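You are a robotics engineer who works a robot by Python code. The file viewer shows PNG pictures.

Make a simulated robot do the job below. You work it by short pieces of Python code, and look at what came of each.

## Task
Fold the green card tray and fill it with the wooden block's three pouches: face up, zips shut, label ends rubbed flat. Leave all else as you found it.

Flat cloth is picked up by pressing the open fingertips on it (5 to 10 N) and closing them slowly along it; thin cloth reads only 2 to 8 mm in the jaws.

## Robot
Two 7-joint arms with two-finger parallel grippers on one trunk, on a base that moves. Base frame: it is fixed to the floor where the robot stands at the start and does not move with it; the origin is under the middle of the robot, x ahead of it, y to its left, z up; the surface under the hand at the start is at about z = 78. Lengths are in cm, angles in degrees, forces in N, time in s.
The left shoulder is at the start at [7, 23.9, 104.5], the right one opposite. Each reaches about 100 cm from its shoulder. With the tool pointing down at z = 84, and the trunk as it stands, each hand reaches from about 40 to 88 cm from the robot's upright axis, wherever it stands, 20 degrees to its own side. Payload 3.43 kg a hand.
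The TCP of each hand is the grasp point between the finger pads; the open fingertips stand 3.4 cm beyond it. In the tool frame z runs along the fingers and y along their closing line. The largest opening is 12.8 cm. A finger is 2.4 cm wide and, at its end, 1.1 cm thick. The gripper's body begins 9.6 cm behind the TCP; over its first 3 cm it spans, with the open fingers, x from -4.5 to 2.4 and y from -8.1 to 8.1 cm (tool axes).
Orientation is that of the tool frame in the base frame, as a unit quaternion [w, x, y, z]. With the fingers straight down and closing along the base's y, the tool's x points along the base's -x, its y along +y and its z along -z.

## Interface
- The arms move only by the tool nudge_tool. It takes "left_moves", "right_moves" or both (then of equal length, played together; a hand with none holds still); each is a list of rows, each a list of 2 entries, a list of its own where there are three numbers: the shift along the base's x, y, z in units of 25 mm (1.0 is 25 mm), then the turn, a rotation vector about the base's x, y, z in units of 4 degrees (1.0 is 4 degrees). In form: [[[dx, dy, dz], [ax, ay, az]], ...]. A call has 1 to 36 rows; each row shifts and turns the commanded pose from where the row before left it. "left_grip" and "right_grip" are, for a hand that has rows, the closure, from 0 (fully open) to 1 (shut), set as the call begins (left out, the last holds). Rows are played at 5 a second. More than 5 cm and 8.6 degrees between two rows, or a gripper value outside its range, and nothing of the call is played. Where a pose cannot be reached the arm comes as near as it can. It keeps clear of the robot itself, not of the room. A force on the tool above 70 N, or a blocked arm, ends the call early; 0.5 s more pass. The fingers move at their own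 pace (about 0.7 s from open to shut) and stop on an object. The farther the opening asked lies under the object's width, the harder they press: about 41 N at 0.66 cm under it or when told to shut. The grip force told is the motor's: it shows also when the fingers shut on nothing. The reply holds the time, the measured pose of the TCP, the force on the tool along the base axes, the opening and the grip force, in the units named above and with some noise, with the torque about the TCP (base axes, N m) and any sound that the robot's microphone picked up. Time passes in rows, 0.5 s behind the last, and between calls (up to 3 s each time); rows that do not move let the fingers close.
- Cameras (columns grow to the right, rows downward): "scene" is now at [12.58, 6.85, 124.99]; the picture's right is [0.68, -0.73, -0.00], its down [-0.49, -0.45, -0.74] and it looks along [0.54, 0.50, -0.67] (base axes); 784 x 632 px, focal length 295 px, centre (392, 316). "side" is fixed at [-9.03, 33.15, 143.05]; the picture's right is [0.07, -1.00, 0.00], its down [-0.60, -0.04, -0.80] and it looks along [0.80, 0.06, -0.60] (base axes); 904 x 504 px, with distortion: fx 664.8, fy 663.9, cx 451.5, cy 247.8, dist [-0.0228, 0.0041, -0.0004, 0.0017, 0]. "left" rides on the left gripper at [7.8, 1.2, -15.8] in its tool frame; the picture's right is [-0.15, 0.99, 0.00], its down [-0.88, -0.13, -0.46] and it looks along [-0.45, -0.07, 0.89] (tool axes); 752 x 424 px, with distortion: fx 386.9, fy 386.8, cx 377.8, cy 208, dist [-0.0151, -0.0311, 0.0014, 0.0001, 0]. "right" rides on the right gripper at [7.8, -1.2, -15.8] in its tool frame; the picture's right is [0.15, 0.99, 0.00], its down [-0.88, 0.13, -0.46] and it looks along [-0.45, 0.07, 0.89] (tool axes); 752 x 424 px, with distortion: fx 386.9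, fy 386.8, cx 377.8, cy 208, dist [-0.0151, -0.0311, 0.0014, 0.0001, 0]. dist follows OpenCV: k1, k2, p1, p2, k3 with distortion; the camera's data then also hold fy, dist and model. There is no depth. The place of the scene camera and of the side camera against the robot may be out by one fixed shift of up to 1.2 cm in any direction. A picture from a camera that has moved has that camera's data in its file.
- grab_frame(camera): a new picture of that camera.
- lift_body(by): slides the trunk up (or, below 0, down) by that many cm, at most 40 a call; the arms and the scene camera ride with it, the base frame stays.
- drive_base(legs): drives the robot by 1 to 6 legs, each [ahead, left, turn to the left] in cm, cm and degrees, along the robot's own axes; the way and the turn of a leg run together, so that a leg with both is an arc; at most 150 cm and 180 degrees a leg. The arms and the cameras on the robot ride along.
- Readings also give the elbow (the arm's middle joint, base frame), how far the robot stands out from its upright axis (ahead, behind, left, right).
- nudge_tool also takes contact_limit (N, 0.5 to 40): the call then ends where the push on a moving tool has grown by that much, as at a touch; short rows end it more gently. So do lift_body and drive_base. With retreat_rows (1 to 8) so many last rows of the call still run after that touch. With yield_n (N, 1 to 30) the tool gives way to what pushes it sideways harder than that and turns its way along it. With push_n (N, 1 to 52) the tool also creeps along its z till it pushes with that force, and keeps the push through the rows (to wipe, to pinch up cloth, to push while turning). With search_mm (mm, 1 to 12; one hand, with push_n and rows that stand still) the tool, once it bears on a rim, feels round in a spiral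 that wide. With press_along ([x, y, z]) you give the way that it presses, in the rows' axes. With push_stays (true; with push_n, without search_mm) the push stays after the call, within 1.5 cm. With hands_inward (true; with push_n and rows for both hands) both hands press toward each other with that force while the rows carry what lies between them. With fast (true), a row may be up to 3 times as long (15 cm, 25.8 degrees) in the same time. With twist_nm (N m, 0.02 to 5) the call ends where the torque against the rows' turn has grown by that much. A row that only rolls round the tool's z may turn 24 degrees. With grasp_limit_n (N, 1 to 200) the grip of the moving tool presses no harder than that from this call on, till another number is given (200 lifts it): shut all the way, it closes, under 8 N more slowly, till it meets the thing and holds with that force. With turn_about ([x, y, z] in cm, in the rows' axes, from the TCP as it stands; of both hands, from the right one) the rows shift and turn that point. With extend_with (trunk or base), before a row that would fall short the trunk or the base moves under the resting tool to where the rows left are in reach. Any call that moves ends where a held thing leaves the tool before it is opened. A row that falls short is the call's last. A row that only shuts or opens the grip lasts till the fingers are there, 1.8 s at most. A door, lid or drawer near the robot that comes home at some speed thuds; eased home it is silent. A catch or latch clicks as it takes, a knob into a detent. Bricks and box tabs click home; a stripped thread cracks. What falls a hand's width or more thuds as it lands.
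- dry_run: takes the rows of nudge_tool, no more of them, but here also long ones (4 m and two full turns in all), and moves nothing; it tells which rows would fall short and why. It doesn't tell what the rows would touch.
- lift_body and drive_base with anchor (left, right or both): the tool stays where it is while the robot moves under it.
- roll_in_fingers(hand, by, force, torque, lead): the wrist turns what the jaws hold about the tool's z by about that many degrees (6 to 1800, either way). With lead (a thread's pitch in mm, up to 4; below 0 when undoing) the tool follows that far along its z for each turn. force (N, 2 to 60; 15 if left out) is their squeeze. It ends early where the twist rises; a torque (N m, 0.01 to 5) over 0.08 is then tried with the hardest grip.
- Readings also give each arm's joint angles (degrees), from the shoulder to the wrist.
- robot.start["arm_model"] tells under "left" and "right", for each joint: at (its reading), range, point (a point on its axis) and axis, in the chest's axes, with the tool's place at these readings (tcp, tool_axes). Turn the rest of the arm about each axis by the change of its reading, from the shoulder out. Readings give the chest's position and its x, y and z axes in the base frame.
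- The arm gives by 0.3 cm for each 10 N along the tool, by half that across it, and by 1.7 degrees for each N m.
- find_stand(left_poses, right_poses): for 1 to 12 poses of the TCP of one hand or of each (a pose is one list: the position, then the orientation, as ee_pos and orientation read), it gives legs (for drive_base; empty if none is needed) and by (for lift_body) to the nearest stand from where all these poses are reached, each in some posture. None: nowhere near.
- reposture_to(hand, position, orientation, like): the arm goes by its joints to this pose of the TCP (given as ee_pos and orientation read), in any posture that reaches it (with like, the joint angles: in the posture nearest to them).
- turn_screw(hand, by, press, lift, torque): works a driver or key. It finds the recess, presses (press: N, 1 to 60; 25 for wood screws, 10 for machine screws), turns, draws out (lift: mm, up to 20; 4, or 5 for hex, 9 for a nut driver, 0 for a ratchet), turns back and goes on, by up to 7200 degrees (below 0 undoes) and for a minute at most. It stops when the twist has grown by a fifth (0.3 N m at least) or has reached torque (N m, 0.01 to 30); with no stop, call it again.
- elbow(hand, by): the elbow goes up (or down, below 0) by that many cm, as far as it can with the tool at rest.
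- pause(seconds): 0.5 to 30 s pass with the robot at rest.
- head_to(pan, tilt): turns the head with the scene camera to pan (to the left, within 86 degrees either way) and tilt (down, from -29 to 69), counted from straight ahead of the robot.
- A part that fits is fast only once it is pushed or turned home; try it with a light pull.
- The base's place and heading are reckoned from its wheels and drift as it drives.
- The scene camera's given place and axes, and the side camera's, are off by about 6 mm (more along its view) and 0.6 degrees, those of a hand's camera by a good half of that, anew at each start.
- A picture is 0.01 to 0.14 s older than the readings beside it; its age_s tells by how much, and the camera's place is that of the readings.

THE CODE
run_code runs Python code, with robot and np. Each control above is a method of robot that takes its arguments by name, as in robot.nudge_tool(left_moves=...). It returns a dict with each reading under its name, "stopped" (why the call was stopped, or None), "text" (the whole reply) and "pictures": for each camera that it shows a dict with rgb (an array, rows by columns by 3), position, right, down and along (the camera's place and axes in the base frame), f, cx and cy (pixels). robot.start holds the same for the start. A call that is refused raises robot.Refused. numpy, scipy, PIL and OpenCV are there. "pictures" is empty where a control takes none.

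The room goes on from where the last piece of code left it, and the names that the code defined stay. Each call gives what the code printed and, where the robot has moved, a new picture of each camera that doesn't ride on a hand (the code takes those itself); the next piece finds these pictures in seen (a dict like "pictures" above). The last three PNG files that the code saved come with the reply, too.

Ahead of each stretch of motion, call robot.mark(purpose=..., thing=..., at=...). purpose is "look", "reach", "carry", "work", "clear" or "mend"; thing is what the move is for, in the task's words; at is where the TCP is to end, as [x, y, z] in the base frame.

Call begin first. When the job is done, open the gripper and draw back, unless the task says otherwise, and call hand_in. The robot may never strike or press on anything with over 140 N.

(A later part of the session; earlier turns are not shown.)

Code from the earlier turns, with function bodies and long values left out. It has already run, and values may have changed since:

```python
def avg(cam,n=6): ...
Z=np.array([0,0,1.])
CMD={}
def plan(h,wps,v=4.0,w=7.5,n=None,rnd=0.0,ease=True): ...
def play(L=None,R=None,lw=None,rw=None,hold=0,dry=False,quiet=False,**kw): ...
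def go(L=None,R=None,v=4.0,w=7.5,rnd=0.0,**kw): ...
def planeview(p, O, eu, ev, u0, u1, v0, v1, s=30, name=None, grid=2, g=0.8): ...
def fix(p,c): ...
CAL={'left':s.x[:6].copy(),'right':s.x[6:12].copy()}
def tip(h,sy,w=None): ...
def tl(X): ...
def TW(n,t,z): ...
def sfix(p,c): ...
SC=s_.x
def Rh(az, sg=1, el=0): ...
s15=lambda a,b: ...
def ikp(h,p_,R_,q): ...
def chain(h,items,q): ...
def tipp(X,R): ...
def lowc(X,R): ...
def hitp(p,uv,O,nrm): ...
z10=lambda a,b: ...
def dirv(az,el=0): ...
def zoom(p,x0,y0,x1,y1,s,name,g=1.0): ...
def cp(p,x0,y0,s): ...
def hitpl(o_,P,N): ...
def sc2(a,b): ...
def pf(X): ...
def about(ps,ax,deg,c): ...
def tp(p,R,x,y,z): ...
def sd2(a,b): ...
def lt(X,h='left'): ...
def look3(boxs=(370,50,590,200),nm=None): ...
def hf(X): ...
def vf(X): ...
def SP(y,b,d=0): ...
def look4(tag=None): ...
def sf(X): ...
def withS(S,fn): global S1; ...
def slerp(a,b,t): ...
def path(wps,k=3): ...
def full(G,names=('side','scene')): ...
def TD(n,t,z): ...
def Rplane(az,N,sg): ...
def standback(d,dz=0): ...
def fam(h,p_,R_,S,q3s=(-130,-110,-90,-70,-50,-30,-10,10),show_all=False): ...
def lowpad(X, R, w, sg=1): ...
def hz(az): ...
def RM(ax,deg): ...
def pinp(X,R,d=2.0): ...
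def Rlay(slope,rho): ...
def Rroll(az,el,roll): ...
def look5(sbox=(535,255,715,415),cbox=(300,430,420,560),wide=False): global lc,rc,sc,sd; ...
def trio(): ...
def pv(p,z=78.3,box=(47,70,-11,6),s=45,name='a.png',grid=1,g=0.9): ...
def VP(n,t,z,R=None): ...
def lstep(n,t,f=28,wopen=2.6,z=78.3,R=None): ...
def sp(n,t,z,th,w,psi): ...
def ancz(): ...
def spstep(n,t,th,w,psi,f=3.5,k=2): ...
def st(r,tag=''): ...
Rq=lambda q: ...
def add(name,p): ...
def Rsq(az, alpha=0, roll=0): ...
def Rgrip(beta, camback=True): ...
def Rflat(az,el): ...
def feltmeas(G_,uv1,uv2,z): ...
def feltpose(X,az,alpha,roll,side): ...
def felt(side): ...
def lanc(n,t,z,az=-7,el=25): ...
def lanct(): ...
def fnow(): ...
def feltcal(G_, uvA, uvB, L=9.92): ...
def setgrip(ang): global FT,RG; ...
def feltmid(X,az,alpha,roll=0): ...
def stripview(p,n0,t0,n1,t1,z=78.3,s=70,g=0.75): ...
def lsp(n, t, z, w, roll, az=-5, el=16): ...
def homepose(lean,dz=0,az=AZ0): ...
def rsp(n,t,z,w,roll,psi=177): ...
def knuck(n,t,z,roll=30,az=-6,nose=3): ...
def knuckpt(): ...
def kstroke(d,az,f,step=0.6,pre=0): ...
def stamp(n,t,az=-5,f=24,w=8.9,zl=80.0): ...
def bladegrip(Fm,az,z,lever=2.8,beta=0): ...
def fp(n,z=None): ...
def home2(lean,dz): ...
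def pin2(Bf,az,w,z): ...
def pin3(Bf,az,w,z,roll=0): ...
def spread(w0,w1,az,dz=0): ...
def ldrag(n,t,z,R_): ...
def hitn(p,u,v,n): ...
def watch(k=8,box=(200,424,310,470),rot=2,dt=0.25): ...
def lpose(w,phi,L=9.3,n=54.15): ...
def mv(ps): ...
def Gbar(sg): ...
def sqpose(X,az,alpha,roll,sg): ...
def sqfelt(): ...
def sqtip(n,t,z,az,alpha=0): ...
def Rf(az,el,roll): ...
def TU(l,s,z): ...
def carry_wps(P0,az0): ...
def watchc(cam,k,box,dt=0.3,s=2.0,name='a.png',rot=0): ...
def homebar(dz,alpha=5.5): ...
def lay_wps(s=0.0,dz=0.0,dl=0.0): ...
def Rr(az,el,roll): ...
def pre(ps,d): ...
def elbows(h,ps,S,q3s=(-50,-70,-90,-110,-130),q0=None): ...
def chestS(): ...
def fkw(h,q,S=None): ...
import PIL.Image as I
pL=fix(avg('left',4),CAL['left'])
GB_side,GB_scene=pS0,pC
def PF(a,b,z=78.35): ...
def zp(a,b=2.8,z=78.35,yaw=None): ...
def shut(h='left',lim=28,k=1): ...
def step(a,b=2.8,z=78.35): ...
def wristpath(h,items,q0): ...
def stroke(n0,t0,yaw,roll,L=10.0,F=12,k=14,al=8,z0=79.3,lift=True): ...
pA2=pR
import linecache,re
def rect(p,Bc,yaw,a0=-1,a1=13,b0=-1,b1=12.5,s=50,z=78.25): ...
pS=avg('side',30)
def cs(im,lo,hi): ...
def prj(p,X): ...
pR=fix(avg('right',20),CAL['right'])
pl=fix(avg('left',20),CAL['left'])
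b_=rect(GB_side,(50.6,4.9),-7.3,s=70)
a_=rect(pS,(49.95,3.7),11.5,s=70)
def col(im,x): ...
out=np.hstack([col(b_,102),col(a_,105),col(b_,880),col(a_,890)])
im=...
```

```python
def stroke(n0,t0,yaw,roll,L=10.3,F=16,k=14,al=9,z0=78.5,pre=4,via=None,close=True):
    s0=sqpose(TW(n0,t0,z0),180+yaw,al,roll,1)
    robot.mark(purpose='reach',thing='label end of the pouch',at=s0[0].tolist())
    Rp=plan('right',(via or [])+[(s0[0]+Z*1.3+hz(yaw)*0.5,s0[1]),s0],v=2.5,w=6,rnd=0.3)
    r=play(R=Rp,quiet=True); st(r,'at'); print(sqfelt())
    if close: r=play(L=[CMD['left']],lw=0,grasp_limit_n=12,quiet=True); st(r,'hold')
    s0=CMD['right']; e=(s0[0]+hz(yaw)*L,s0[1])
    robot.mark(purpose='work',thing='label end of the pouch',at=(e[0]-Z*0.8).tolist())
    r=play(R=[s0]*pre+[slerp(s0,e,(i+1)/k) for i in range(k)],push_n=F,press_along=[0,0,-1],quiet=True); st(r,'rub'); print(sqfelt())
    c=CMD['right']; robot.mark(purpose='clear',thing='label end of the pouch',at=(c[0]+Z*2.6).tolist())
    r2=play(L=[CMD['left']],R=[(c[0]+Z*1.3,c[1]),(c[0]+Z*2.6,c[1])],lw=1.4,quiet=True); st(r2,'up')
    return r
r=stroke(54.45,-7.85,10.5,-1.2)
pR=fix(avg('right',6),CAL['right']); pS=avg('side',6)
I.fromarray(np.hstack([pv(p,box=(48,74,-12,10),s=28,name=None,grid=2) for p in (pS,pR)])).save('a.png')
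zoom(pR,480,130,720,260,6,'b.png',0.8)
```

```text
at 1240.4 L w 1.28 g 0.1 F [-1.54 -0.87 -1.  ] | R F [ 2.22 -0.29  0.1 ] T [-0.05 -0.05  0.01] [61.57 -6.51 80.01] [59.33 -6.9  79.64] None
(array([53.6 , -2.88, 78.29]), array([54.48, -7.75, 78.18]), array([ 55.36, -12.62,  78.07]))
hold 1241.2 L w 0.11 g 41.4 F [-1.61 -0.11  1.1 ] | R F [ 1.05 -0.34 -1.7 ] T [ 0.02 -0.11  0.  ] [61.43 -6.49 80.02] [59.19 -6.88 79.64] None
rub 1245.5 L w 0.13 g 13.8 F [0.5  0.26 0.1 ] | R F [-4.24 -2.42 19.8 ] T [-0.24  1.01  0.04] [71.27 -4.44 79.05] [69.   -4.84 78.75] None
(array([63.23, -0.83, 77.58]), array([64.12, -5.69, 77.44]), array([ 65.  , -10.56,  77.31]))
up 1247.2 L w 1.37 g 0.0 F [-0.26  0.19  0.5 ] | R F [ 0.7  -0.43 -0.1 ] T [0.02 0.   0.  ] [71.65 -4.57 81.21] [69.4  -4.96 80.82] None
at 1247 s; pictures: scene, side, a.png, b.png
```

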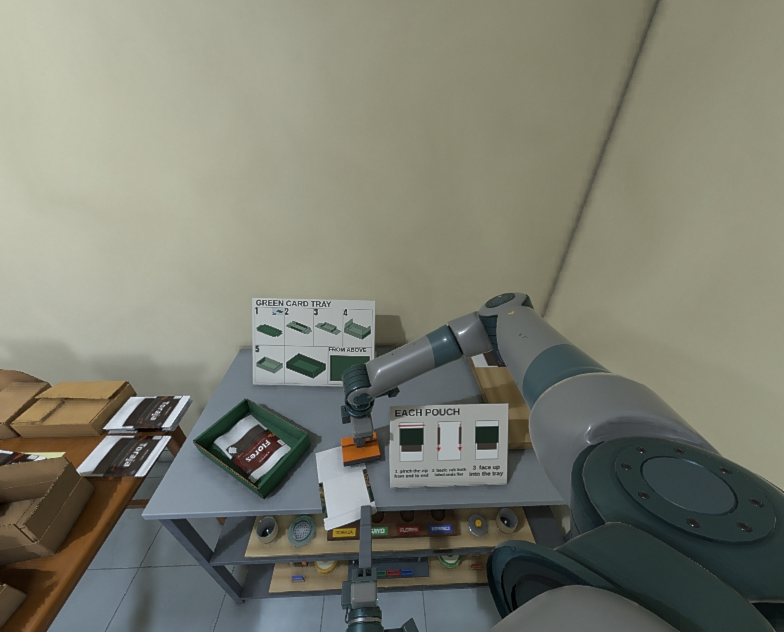

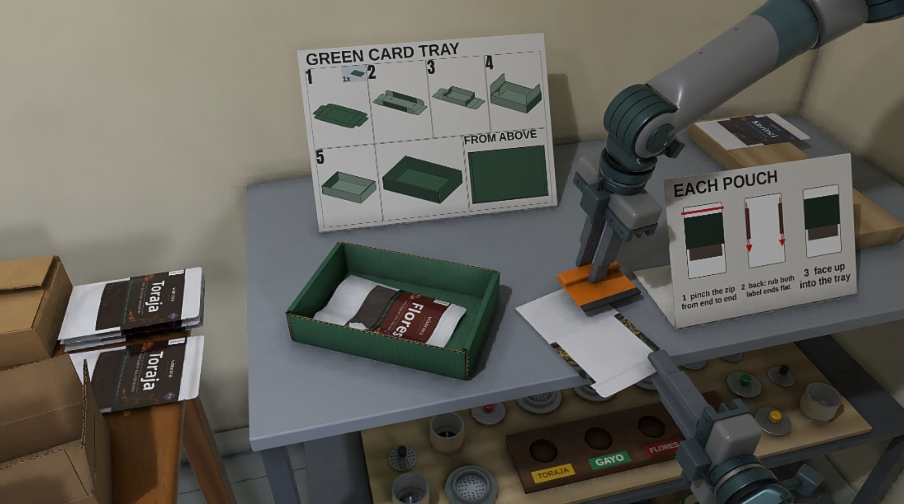

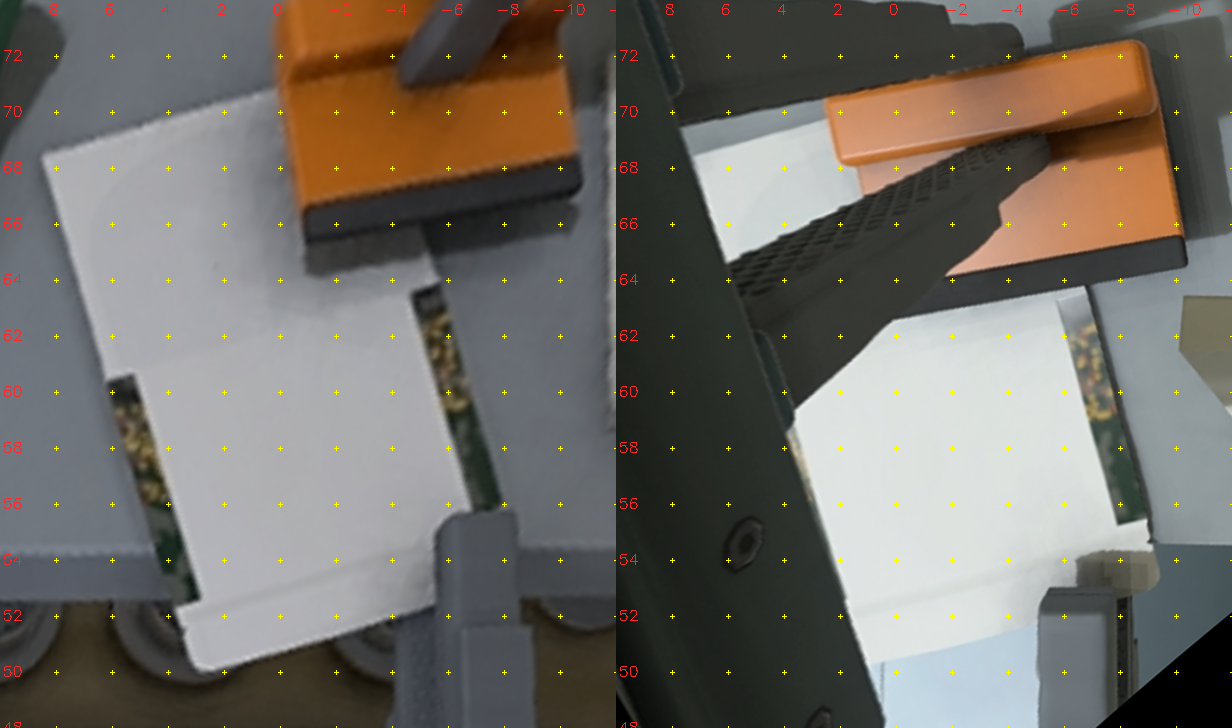

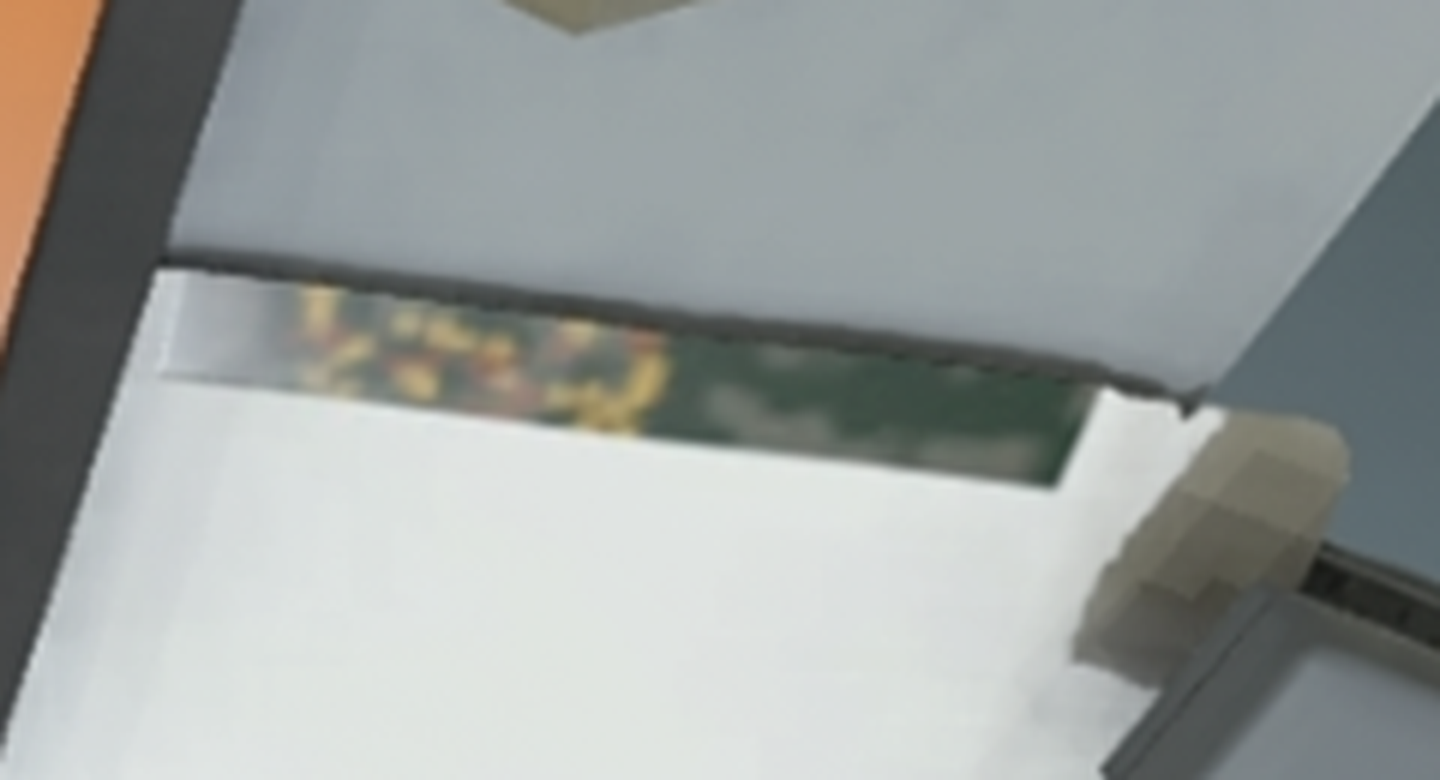

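```python
PB=np.array([50.0,2.3]); YAW=14.0
off=TD(0.2,0.15,0)
def zq(a,b,z=78.35,yaw=None): p_,R_=zp(a,b,z,yaw); return (p_+off,R_)
eB=zq(1.15,1.6,78.3)
robot.mark(purpose='reach',thing='zip corner of the Gayo pouch',at=eB[0].tolist())
hovB=sqpose(TW(57.5,1.7,80.6),182,9,1.2,1)
r=go(L=[zq(5.5,1.5,78.3,7),eB],R=[(CMD['right'][0]+Z*0.8+TD(-1.5,1.5,0),CMD['right'][1]),hovB],v=2.0,w=5,rnd=0.4,quiet=True); st(r); print(tl(tip('left',0)))
pR=fix(avg('right',1),CAL['right']); pS=avg('side',2)
I.fromarray(np.hstack([pv(p,box=(46,74,-12,10),s=28,name=None,grid=2) for p in (pS,pR)])).save('a.png')
p=avg('left',2); I.fromarray(np.rot90(p['rgb'],-1)[280:460]).resize((1272,540),I.LANCZOS).save('b.png')
```

```text
1248.9 L w 1.37 g 0.1 F [0.19 0.26 0.4 ] | R F [-0.26  0.19 -1.1 ] T [-0.02 -0.02 -0.03] [65.01  2.06 81.68] [62.74  1.97 81.24] None
[52.04  1.45 78.34]
at 1249 s; pictures: scene, side, a.png, b.png
```

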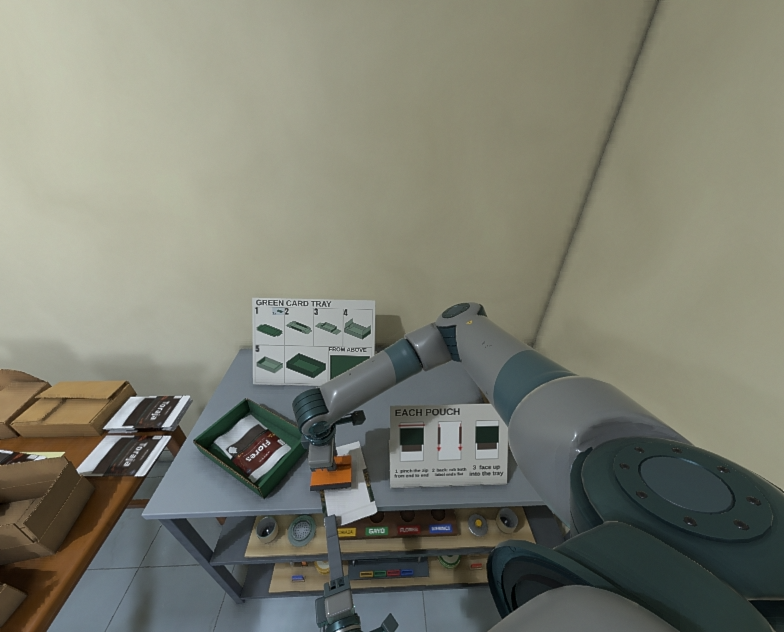

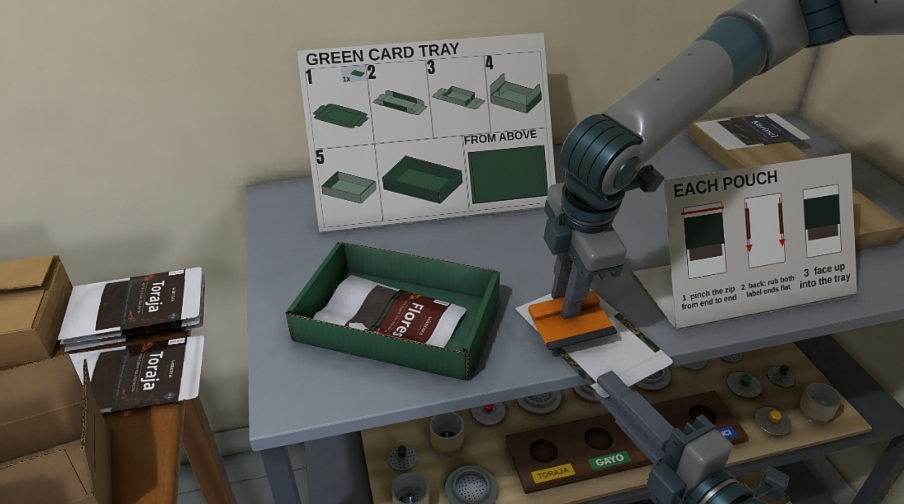

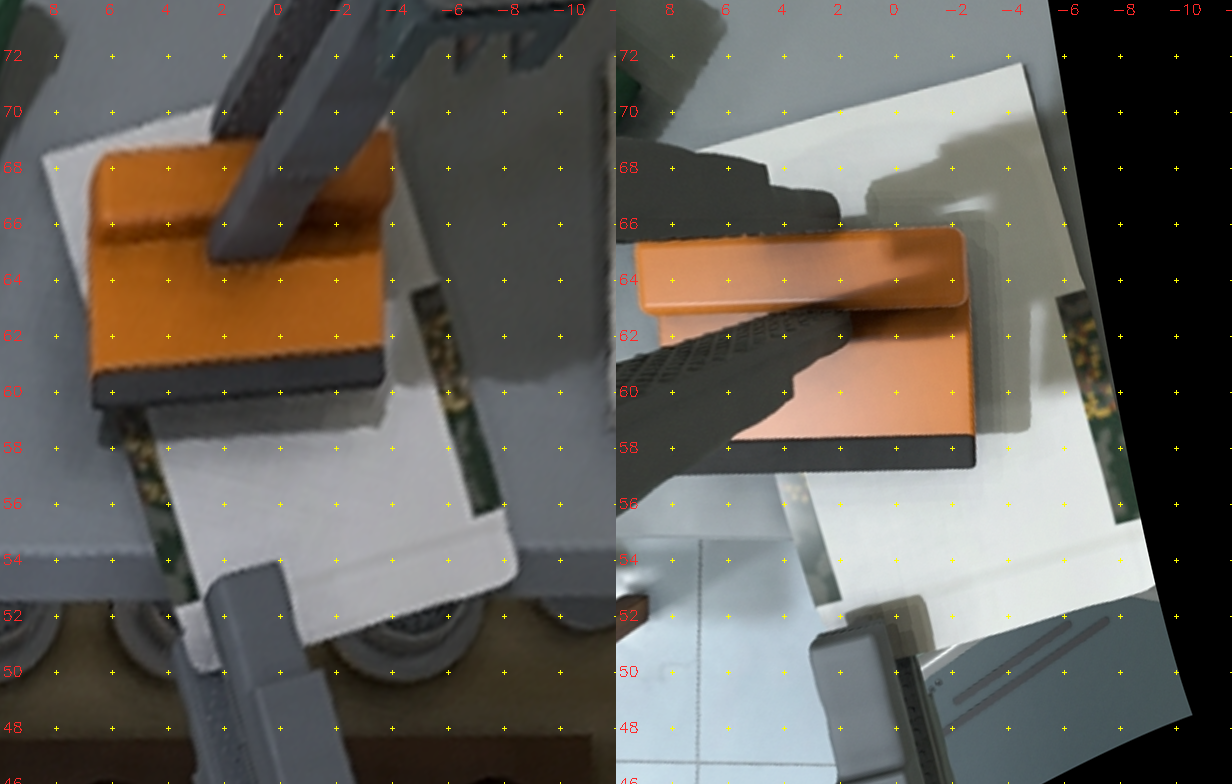

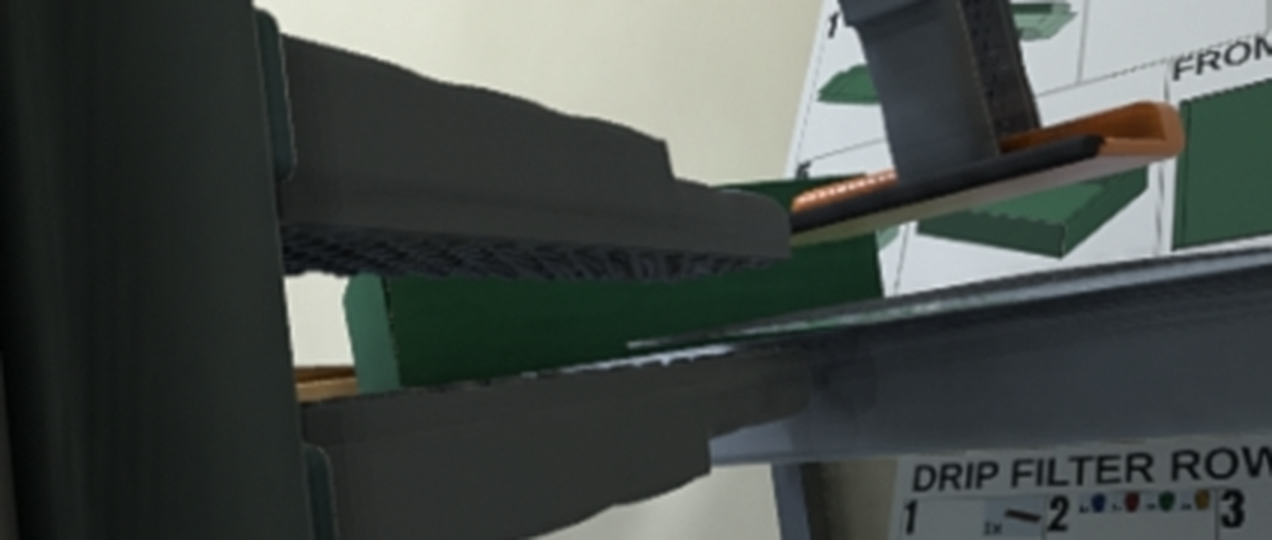

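```python
def rub(yaw,L=10.3,F=16,k=14,pre=4):
    s0=CMD['right']; e=(s0[0]+hz(yaw)*L,s0[1])
    robot.mark(purpose='work',thing='label end of the pouch',at=(e[0]-Z*0.8).tolist())
    r=play(R=[s0]*pre+[slerp(s0,e,(i+1)/k) for i in range(k)],push_n=F,press_along=[0,0,-1],quiet=True); st(r,'rub'); print(sqfelt()); return r
robot.mark(purpose='work',thing='Gayo pouch, slide its label end onto the table',at=tipp(TW(53.9,2.15,78.35),Rh(3,-1))[0].tolist())
r=play(L=[CMD['left']],lw=0,grasp_limit_n=12,quiet=True); st(r,'hold')
s0=sqpose(TW(54.65,2.5,78.55),183,9,1.2,1)
Lp=plan('left',[tipp(TW(53.9,2.15,78.35),Rh(3,-1))],n=5)
Rp=plan('right',[(s0[0]+Z*1.4+hz(3)*0.6,s0[1])],n=4)+[(s0[0]+Z*0.9+hz(3)*0.25,s0[1]),(s0[0]+Z*0.3,s0[1]),s0]
r=play(L=Lp,R=Rp,quiet=True); st(r,'at'); print(tl(tip('left',0)),sqfelt())
pR0=fix(avg('right',1),CAL['right'])
r=rub(3.5,L=10.2)
c=CMD['right']; robot.mark(purpose='clear',thing='label end of the pouch',at=(c[0]+Z*3).tolist())
cl=CMD['left']; eo=tipp(TW(51.1,2.3,78.35),Rh(1,-1))
r=play(L=[cl,cl]+[slerp(cl,eo,x) for x in (0.15,0.45,0.8,1.0)],R=[(c[0]+Z*1.3,c[1]),(c[0]+Z*2.6+TD(0.3,-0.5,0),c[1]),(c[0]+Z*3.6+TD(0.8,-1.5,0),c[1])],quiet=True); st(r,'out')
r=play(L=[CMD['left']],lw=1.5,quiet=True); st(r); print(tl(tip('left',0)))
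pR=fix(avg('right',6),CAL['right']); pS=avg('side',6)
I.fromarray(np.hstack([pv(p,box=(46,74,-12,10),s=24,name=None,grid=2) for p in (pR0,pS,pR)])).save('a.png')
zoom(pR,440,60,752,330,4.5,'b.png',0.8)
```

```text
hold 1249.8 L w 0.09 g 26.8 F [ 0.22  0.03 -0.1 ] | R F [-0.03 -0.1   0.4 ] T [-0.01 -0.01 -0.02] [65.04  2.05 81.68] [62.77  1.96 81.24] None
at 1251.8 L w 0.09 g 26.8 F [-0.72 -0.93 -0.7 ] | R F [0.43 0.7  0.  ] T [-0.01  0.    0.04] [62.19  2.75 79.78] [59.93  2.63 79.33] None
[53.82  2.02 78.38] (array([54.82,  7.28, 77.57]), array([55.06,  2.34, 77.72]), array([55.31, -2.6 , 77.86]))
rub 1256.5 L w 0.09 g 26.5 F [ 1.38  0.71 -0.8 ] | R F [-4.39 -0.27 14.9 ] T [0.17 1.04 0.07] [72.1   3.29 79.16] [69.81  3.16 78.78] None
(array([64.65,  7.83, 77.21]), array([64.91,  2.89, 77.3 ]), array([65.16, -2.06, 77.38]))
out 1258.2 L w 0.09 g 26.6 F [0.97 0.74 0.4 ] | R F [-0.69 -0.51 -0.4 ] T [-0.04  0.02  0.01] [73.14  1.97 82.17] [70.88  1.85 81.73] None
 1259.0 L w 1.5 g 0.0 F [-0.12 -0.38 -0.6 ] | R F [ 0.13  0.06 -0.1 ] T [ 0.01 -0.    0.  ] [73.15  1.97 82.15] [70.89  1.85 81.71] None
[50.94  2.14 78.37]
at 1259 s; pictures: scene, side, a.png, b.png
```

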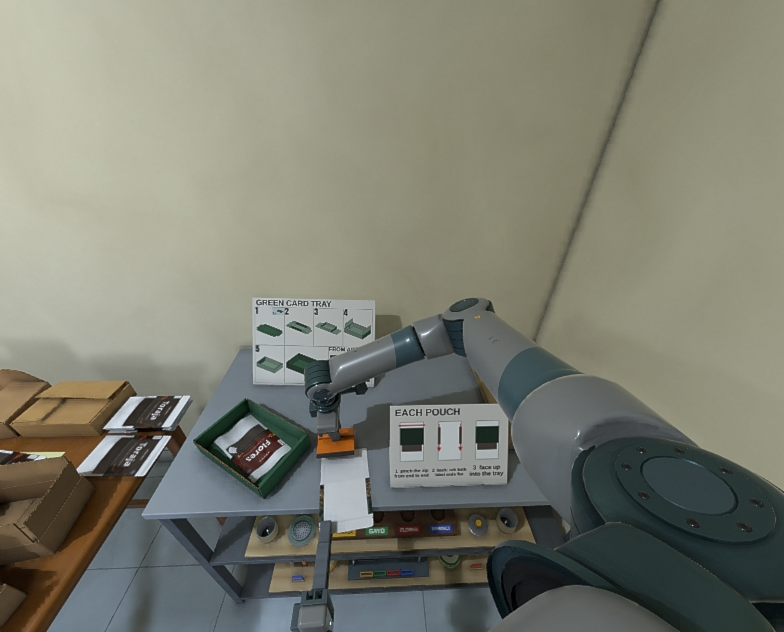

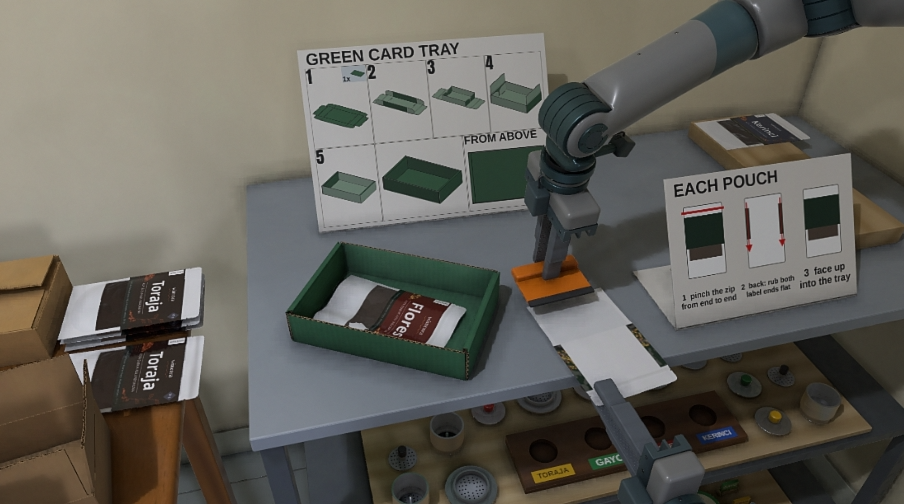

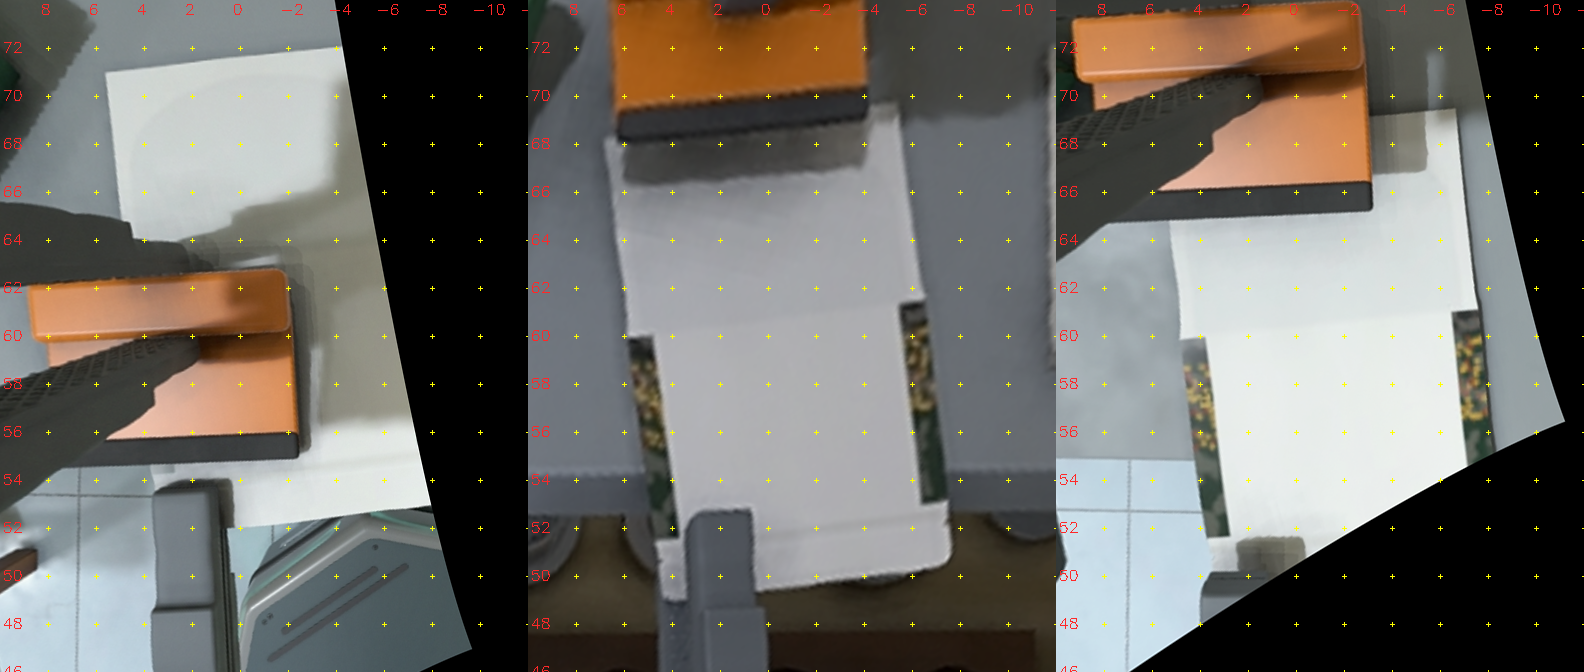

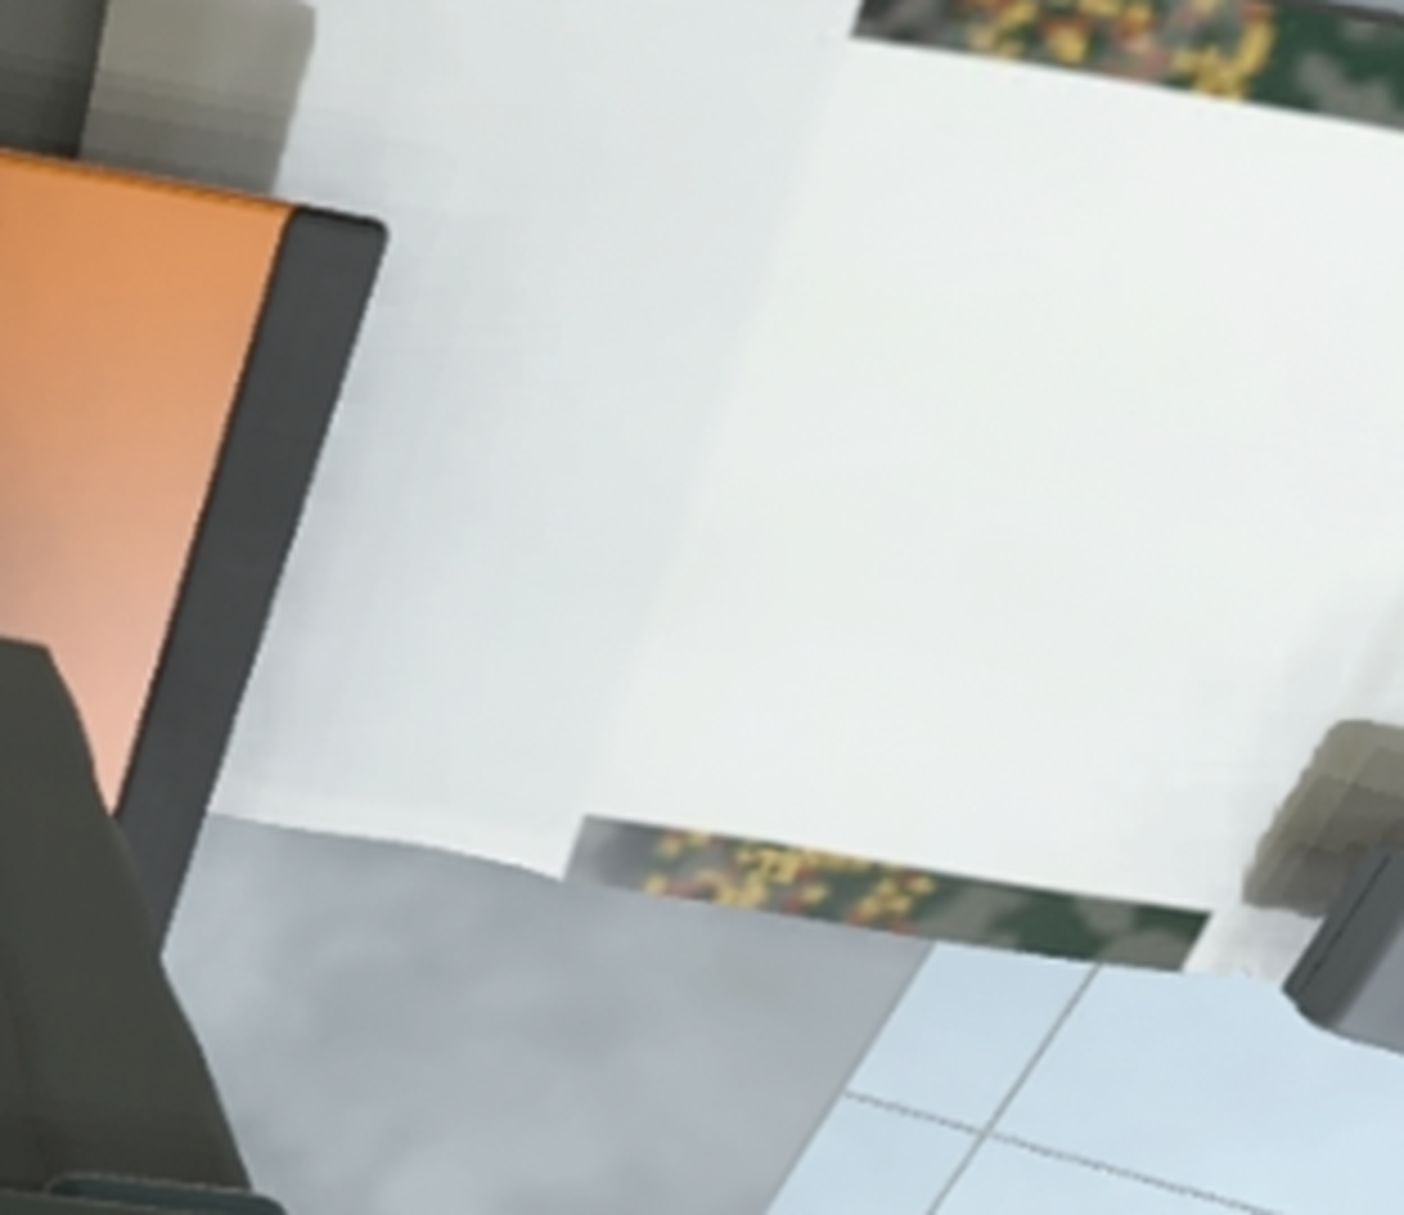

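```python
pB2=fix(avg('right',20),CAL['right'])
b_=rect(pA2,(49.95,3.1),11.0,a0=-1,a1=2.5,b0=1,b1=12,s=90); a_=rect(pB2,(49.0,3.8),5.5,a0=-1,a1=2.5,b0=1,b1=12,s=90)
b2=rect(pA2,(49.95,3.1),11.0,a0=9.5,a1=13,b0=1,b1=12,s=90); a2=rect(pB2,(49.0,3.8),5.5,a0=9.5,a1=13,b0=1,b1=12,s=90)
I.fromarray(np.hstack([b_,a_,b2,a2])).save('a.png')
print(tl(pA2['position']),tl(pB2['position']))
```

```text
[ 69.57 -11.48 101.35] [ 69.79  -5.92 101.34]
at 1259 s; pictures: a.png
```

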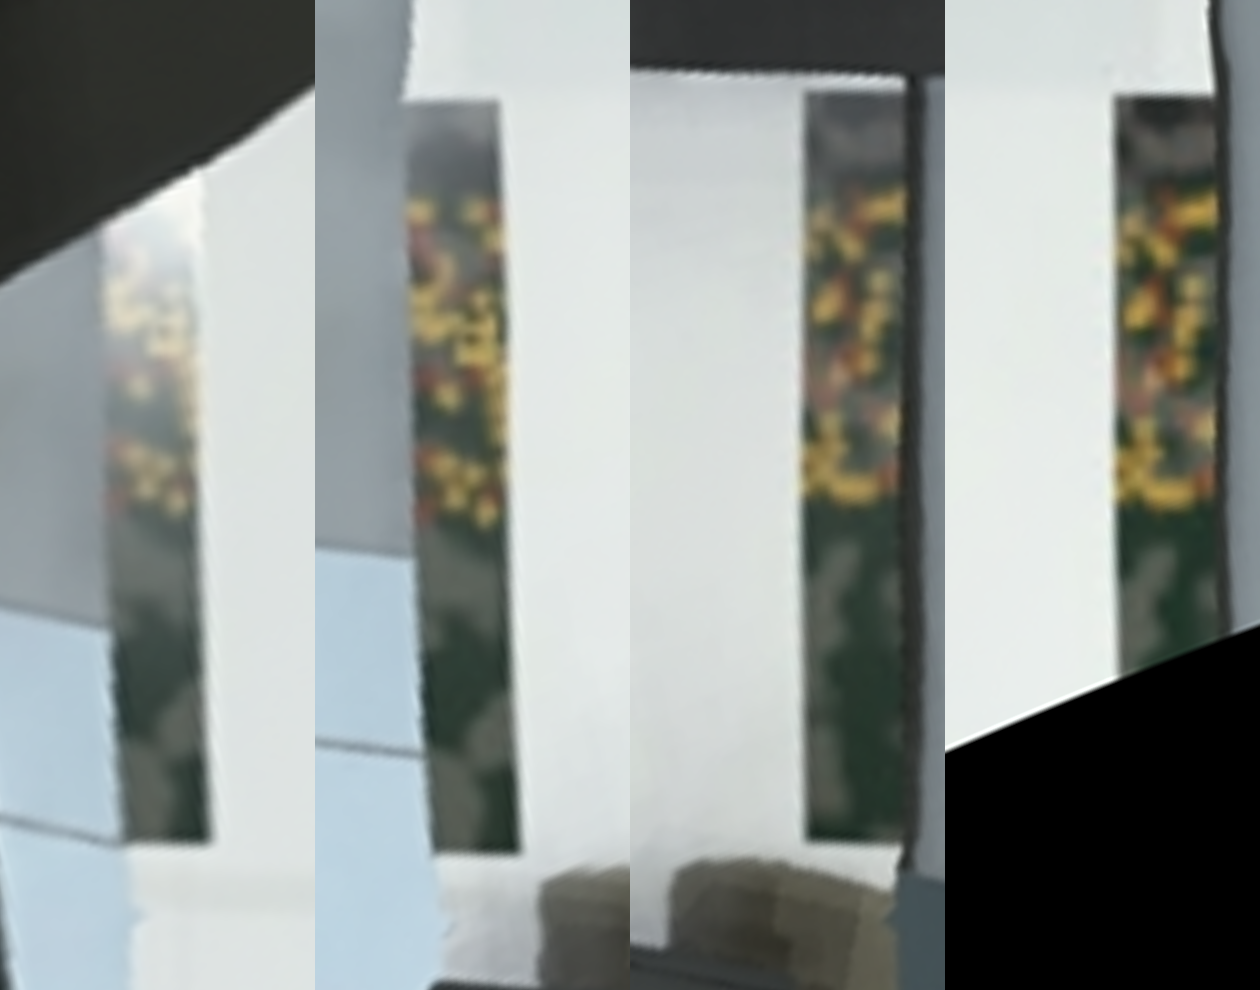

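```python
PB=np.array([49.0,3.8]); YAW=5.7
g=zp(6.0,4.2,78.38); print(tl(g[0]+g[1][:,2]*3.4))
robot.mark(purpose='carry',thing='squeegee back to its place',at=homebar(0.2,6.5)[0].tolist())
Rp=plan('right',[sqtip(76,-2,85.5,-145,7),sqtip(81.5,-7.5,85,-90,6.5),homebar(2.2,6.5),homebar(0.9,6.5)],v=4,w=7.8,rnd=0.3)
Lp=plan('left',[zp(4.0,2.6,78.36,3.5),g],v=1.3,w=4,rnd=0.4)
r=play(L=Lp,R=Rp,quiet=True); st(r); print(tl(tip('left',0)),r['right_joint angles'])
r=play(R=[homebar(0.5,6.5),homebar(0.15,6.5),homebar(-0.1,6.5)],contact_limit=3,quiet=True); st(r)
pR=fix(avg('right',2),CAL['right']); pv(pR,z=79.6,box=(80,98,-28,-8),s=35,name='a.png',grid=1)
pS=avg('side',2); pv(pS,box=(46,74,-12,10),s=24,name='b.png',grid=2)
```

```text
[53.78 -1.75 78.38]
 1263.2 L w 1.5 g 0.1 F [-0.92  0.08  0.1 ] | R F [0.91 0.23 1.7 ] T [-0.03  0.1  -0.03] [ 87.63 -15.56  78.98] [ 88.81 -17.52  78.65] None
[53.52 -1.8  78.47] [59.8, 50.1, -82.5, 57.7, 90.4, -64.2, -171.7]
 1264.4 L w 1.5 g 0.0 F [ 1.14 -0.05 -0.1 ] | R F [-0.54  0.59  0.8 ] T [-0.01  0.01 -0.01] [ 87.71 -15.61  79.  ] [ 88.89 -17.58  78.67] stopped in row 2 (right hand): the force on the tool changed
at 1264 s; pictures: scene, side, a.png, b.png
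```

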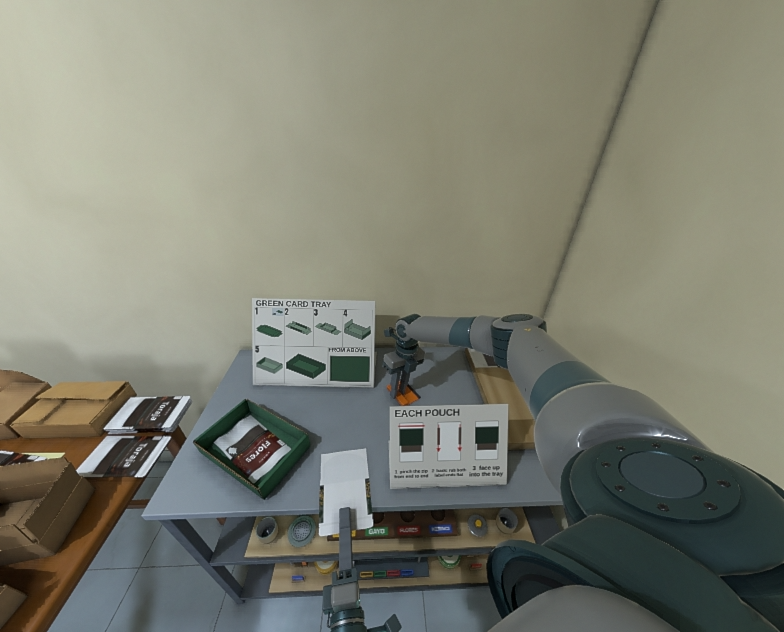

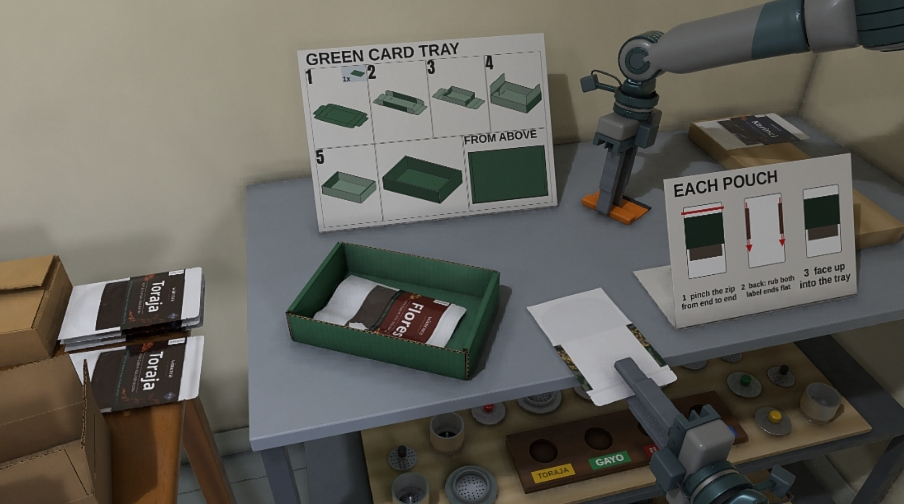

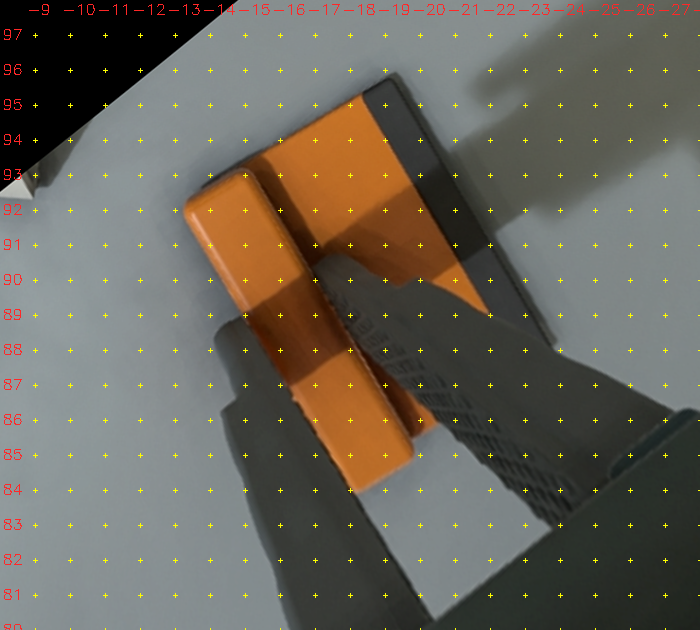

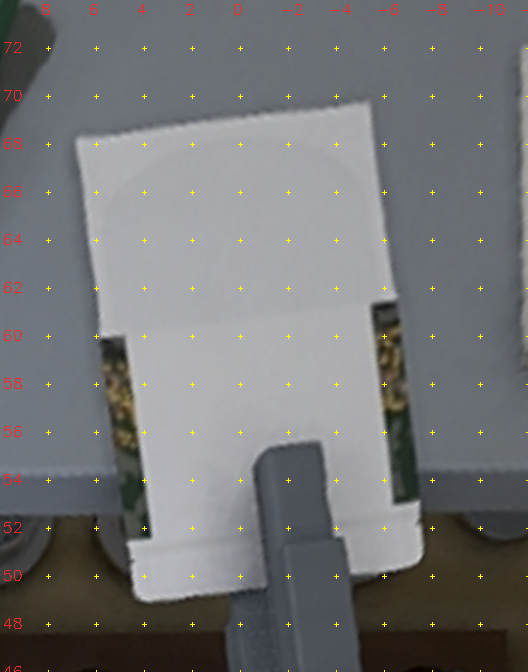

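```python
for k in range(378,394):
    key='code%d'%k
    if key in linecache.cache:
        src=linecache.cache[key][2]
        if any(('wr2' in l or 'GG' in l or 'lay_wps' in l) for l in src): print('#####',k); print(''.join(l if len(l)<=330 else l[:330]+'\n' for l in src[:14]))
pS=avg('side',6); pC=sfix(avg('scene',6),SC)
I.fromarray(np.hstack([pv(p,z=81.7,box=(90,114,-72,-42),s=24,name=None,grid=2) for p in (pS,pC)])).save('a.png')
```

```text
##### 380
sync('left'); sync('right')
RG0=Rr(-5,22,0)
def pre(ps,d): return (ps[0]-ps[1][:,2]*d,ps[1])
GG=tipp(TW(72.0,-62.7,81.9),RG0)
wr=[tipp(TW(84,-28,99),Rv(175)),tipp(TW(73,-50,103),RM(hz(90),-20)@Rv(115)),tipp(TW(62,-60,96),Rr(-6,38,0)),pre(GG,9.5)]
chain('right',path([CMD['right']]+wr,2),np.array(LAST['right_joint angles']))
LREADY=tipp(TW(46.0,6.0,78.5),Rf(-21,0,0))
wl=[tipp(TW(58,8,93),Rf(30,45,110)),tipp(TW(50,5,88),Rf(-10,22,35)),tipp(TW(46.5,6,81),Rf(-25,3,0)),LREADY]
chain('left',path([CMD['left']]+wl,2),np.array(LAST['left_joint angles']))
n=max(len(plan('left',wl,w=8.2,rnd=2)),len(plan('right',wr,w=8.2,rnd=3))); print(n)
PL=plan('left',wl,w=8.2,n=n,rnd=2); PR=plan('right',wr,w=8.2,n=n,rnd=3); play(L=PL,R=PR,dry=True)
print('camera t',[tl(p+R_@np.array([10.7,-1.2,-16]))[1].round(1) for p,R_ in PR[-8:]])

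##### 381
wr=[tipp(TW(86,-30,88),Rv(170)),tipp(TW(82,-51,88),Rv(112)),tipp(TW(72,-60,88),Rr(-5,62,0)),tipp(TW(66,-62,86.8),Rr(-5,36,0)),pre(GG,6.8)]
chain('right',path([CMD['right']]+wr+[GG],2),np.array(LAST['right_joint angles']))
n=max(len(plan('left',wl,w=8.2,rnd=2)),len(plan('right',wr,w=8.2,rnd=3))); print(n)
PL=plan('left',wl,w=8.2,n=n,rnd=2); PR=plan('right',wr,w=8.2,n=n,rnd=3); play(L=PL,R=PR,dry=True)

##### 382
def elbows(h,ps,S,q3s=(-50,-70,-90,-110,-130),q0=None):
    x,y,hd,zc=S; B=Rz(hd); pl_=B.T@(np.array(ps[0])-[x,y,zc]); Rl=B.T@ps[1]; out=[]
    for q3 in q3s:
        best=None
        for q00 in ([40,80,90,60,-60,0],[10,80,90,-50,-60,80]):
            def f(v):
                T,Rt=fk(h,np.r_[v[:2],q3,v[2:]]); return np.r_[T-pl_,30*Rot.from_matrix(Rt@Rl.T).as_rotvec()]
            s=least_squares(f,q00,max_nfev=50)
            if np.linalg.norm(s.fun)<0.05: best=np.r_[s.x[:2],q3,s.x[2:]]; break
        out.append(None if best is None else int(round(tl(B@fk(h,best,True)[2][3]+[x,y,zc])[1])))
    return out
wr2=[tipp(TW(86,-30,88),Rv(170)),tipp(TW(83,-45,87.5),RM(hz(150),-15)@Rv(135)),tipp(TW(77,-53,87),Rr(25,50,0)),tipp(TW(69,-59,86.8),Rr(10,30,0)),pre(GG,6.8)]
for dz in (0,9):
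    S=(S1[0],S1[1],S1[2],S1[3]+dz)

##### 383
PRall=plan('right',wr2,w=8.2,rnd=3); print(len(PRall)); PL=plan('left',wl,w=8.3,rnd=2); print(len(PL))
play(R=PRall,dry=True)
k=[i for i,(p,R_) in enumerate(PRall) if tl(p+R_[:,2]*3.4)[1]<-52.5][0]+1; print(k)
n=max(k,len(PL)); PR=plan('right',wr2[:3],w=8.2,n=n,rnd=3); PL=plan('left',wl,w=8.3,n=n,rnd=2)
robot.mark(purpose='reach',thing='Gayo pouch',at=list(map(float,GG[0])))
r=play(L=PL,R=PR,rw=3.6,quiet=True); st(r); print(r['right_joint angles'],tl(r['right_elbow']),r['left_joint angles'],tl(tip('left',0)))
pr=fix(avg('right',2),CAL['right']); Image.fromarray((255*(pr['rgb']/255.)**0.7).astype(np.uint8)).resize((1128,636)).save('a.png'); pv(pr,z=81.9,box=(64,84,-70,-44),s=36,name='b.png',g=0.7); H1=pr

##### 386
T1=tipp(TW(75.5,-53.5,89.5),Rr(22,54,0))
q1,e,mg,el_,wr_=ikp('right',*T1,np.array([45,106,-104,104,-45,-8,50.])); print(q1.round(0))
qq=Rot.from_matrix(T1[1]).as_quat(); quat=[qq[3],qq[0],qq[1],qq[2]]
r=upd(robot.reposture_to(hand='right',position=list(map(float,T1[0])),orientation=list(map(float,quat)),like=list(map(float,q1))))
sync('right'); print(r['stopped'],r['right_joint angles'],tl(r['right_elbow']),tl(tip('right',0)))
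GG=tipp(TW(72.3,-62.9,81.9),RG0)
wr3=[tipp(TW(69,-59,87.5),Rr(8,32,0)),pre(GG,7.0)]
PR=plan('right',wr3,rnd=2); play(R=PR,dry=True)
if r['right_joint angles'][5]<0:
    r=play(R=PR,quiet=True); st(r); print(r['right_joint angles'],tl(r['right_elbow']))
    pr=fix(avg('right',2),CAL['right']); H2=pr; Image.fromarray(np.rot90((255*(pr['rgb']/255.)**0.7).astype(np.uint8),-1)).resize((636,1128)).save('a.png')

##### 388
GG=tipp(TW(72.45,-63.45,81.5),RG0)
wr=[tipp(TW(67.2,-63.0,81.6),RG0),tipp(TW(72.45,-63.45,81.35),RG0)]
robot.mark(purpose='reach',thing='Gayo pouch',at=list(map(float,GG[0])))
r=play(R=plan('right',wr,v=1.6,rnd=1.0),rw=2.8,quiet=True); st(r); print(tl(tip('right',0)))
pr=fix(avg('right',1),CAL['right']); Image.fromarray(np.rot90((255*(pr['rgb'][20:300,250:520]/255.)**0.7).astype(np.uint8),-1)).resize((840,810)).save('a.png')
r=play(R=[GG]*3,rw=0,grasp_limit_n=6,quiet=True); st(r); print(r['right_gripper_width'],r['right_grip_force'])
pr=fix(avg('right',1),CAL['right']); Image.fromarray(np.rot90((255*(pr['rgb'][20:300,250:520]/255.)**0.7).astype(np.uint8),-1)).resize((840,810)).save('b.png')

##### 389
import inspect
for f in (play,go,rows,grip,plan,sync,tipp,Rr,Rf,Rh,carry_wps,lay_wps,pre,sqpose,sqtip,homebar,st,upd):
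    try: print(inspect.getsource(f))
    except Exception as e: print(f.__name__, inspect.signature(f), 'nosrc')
at 1264 s; pictures: a.png
```

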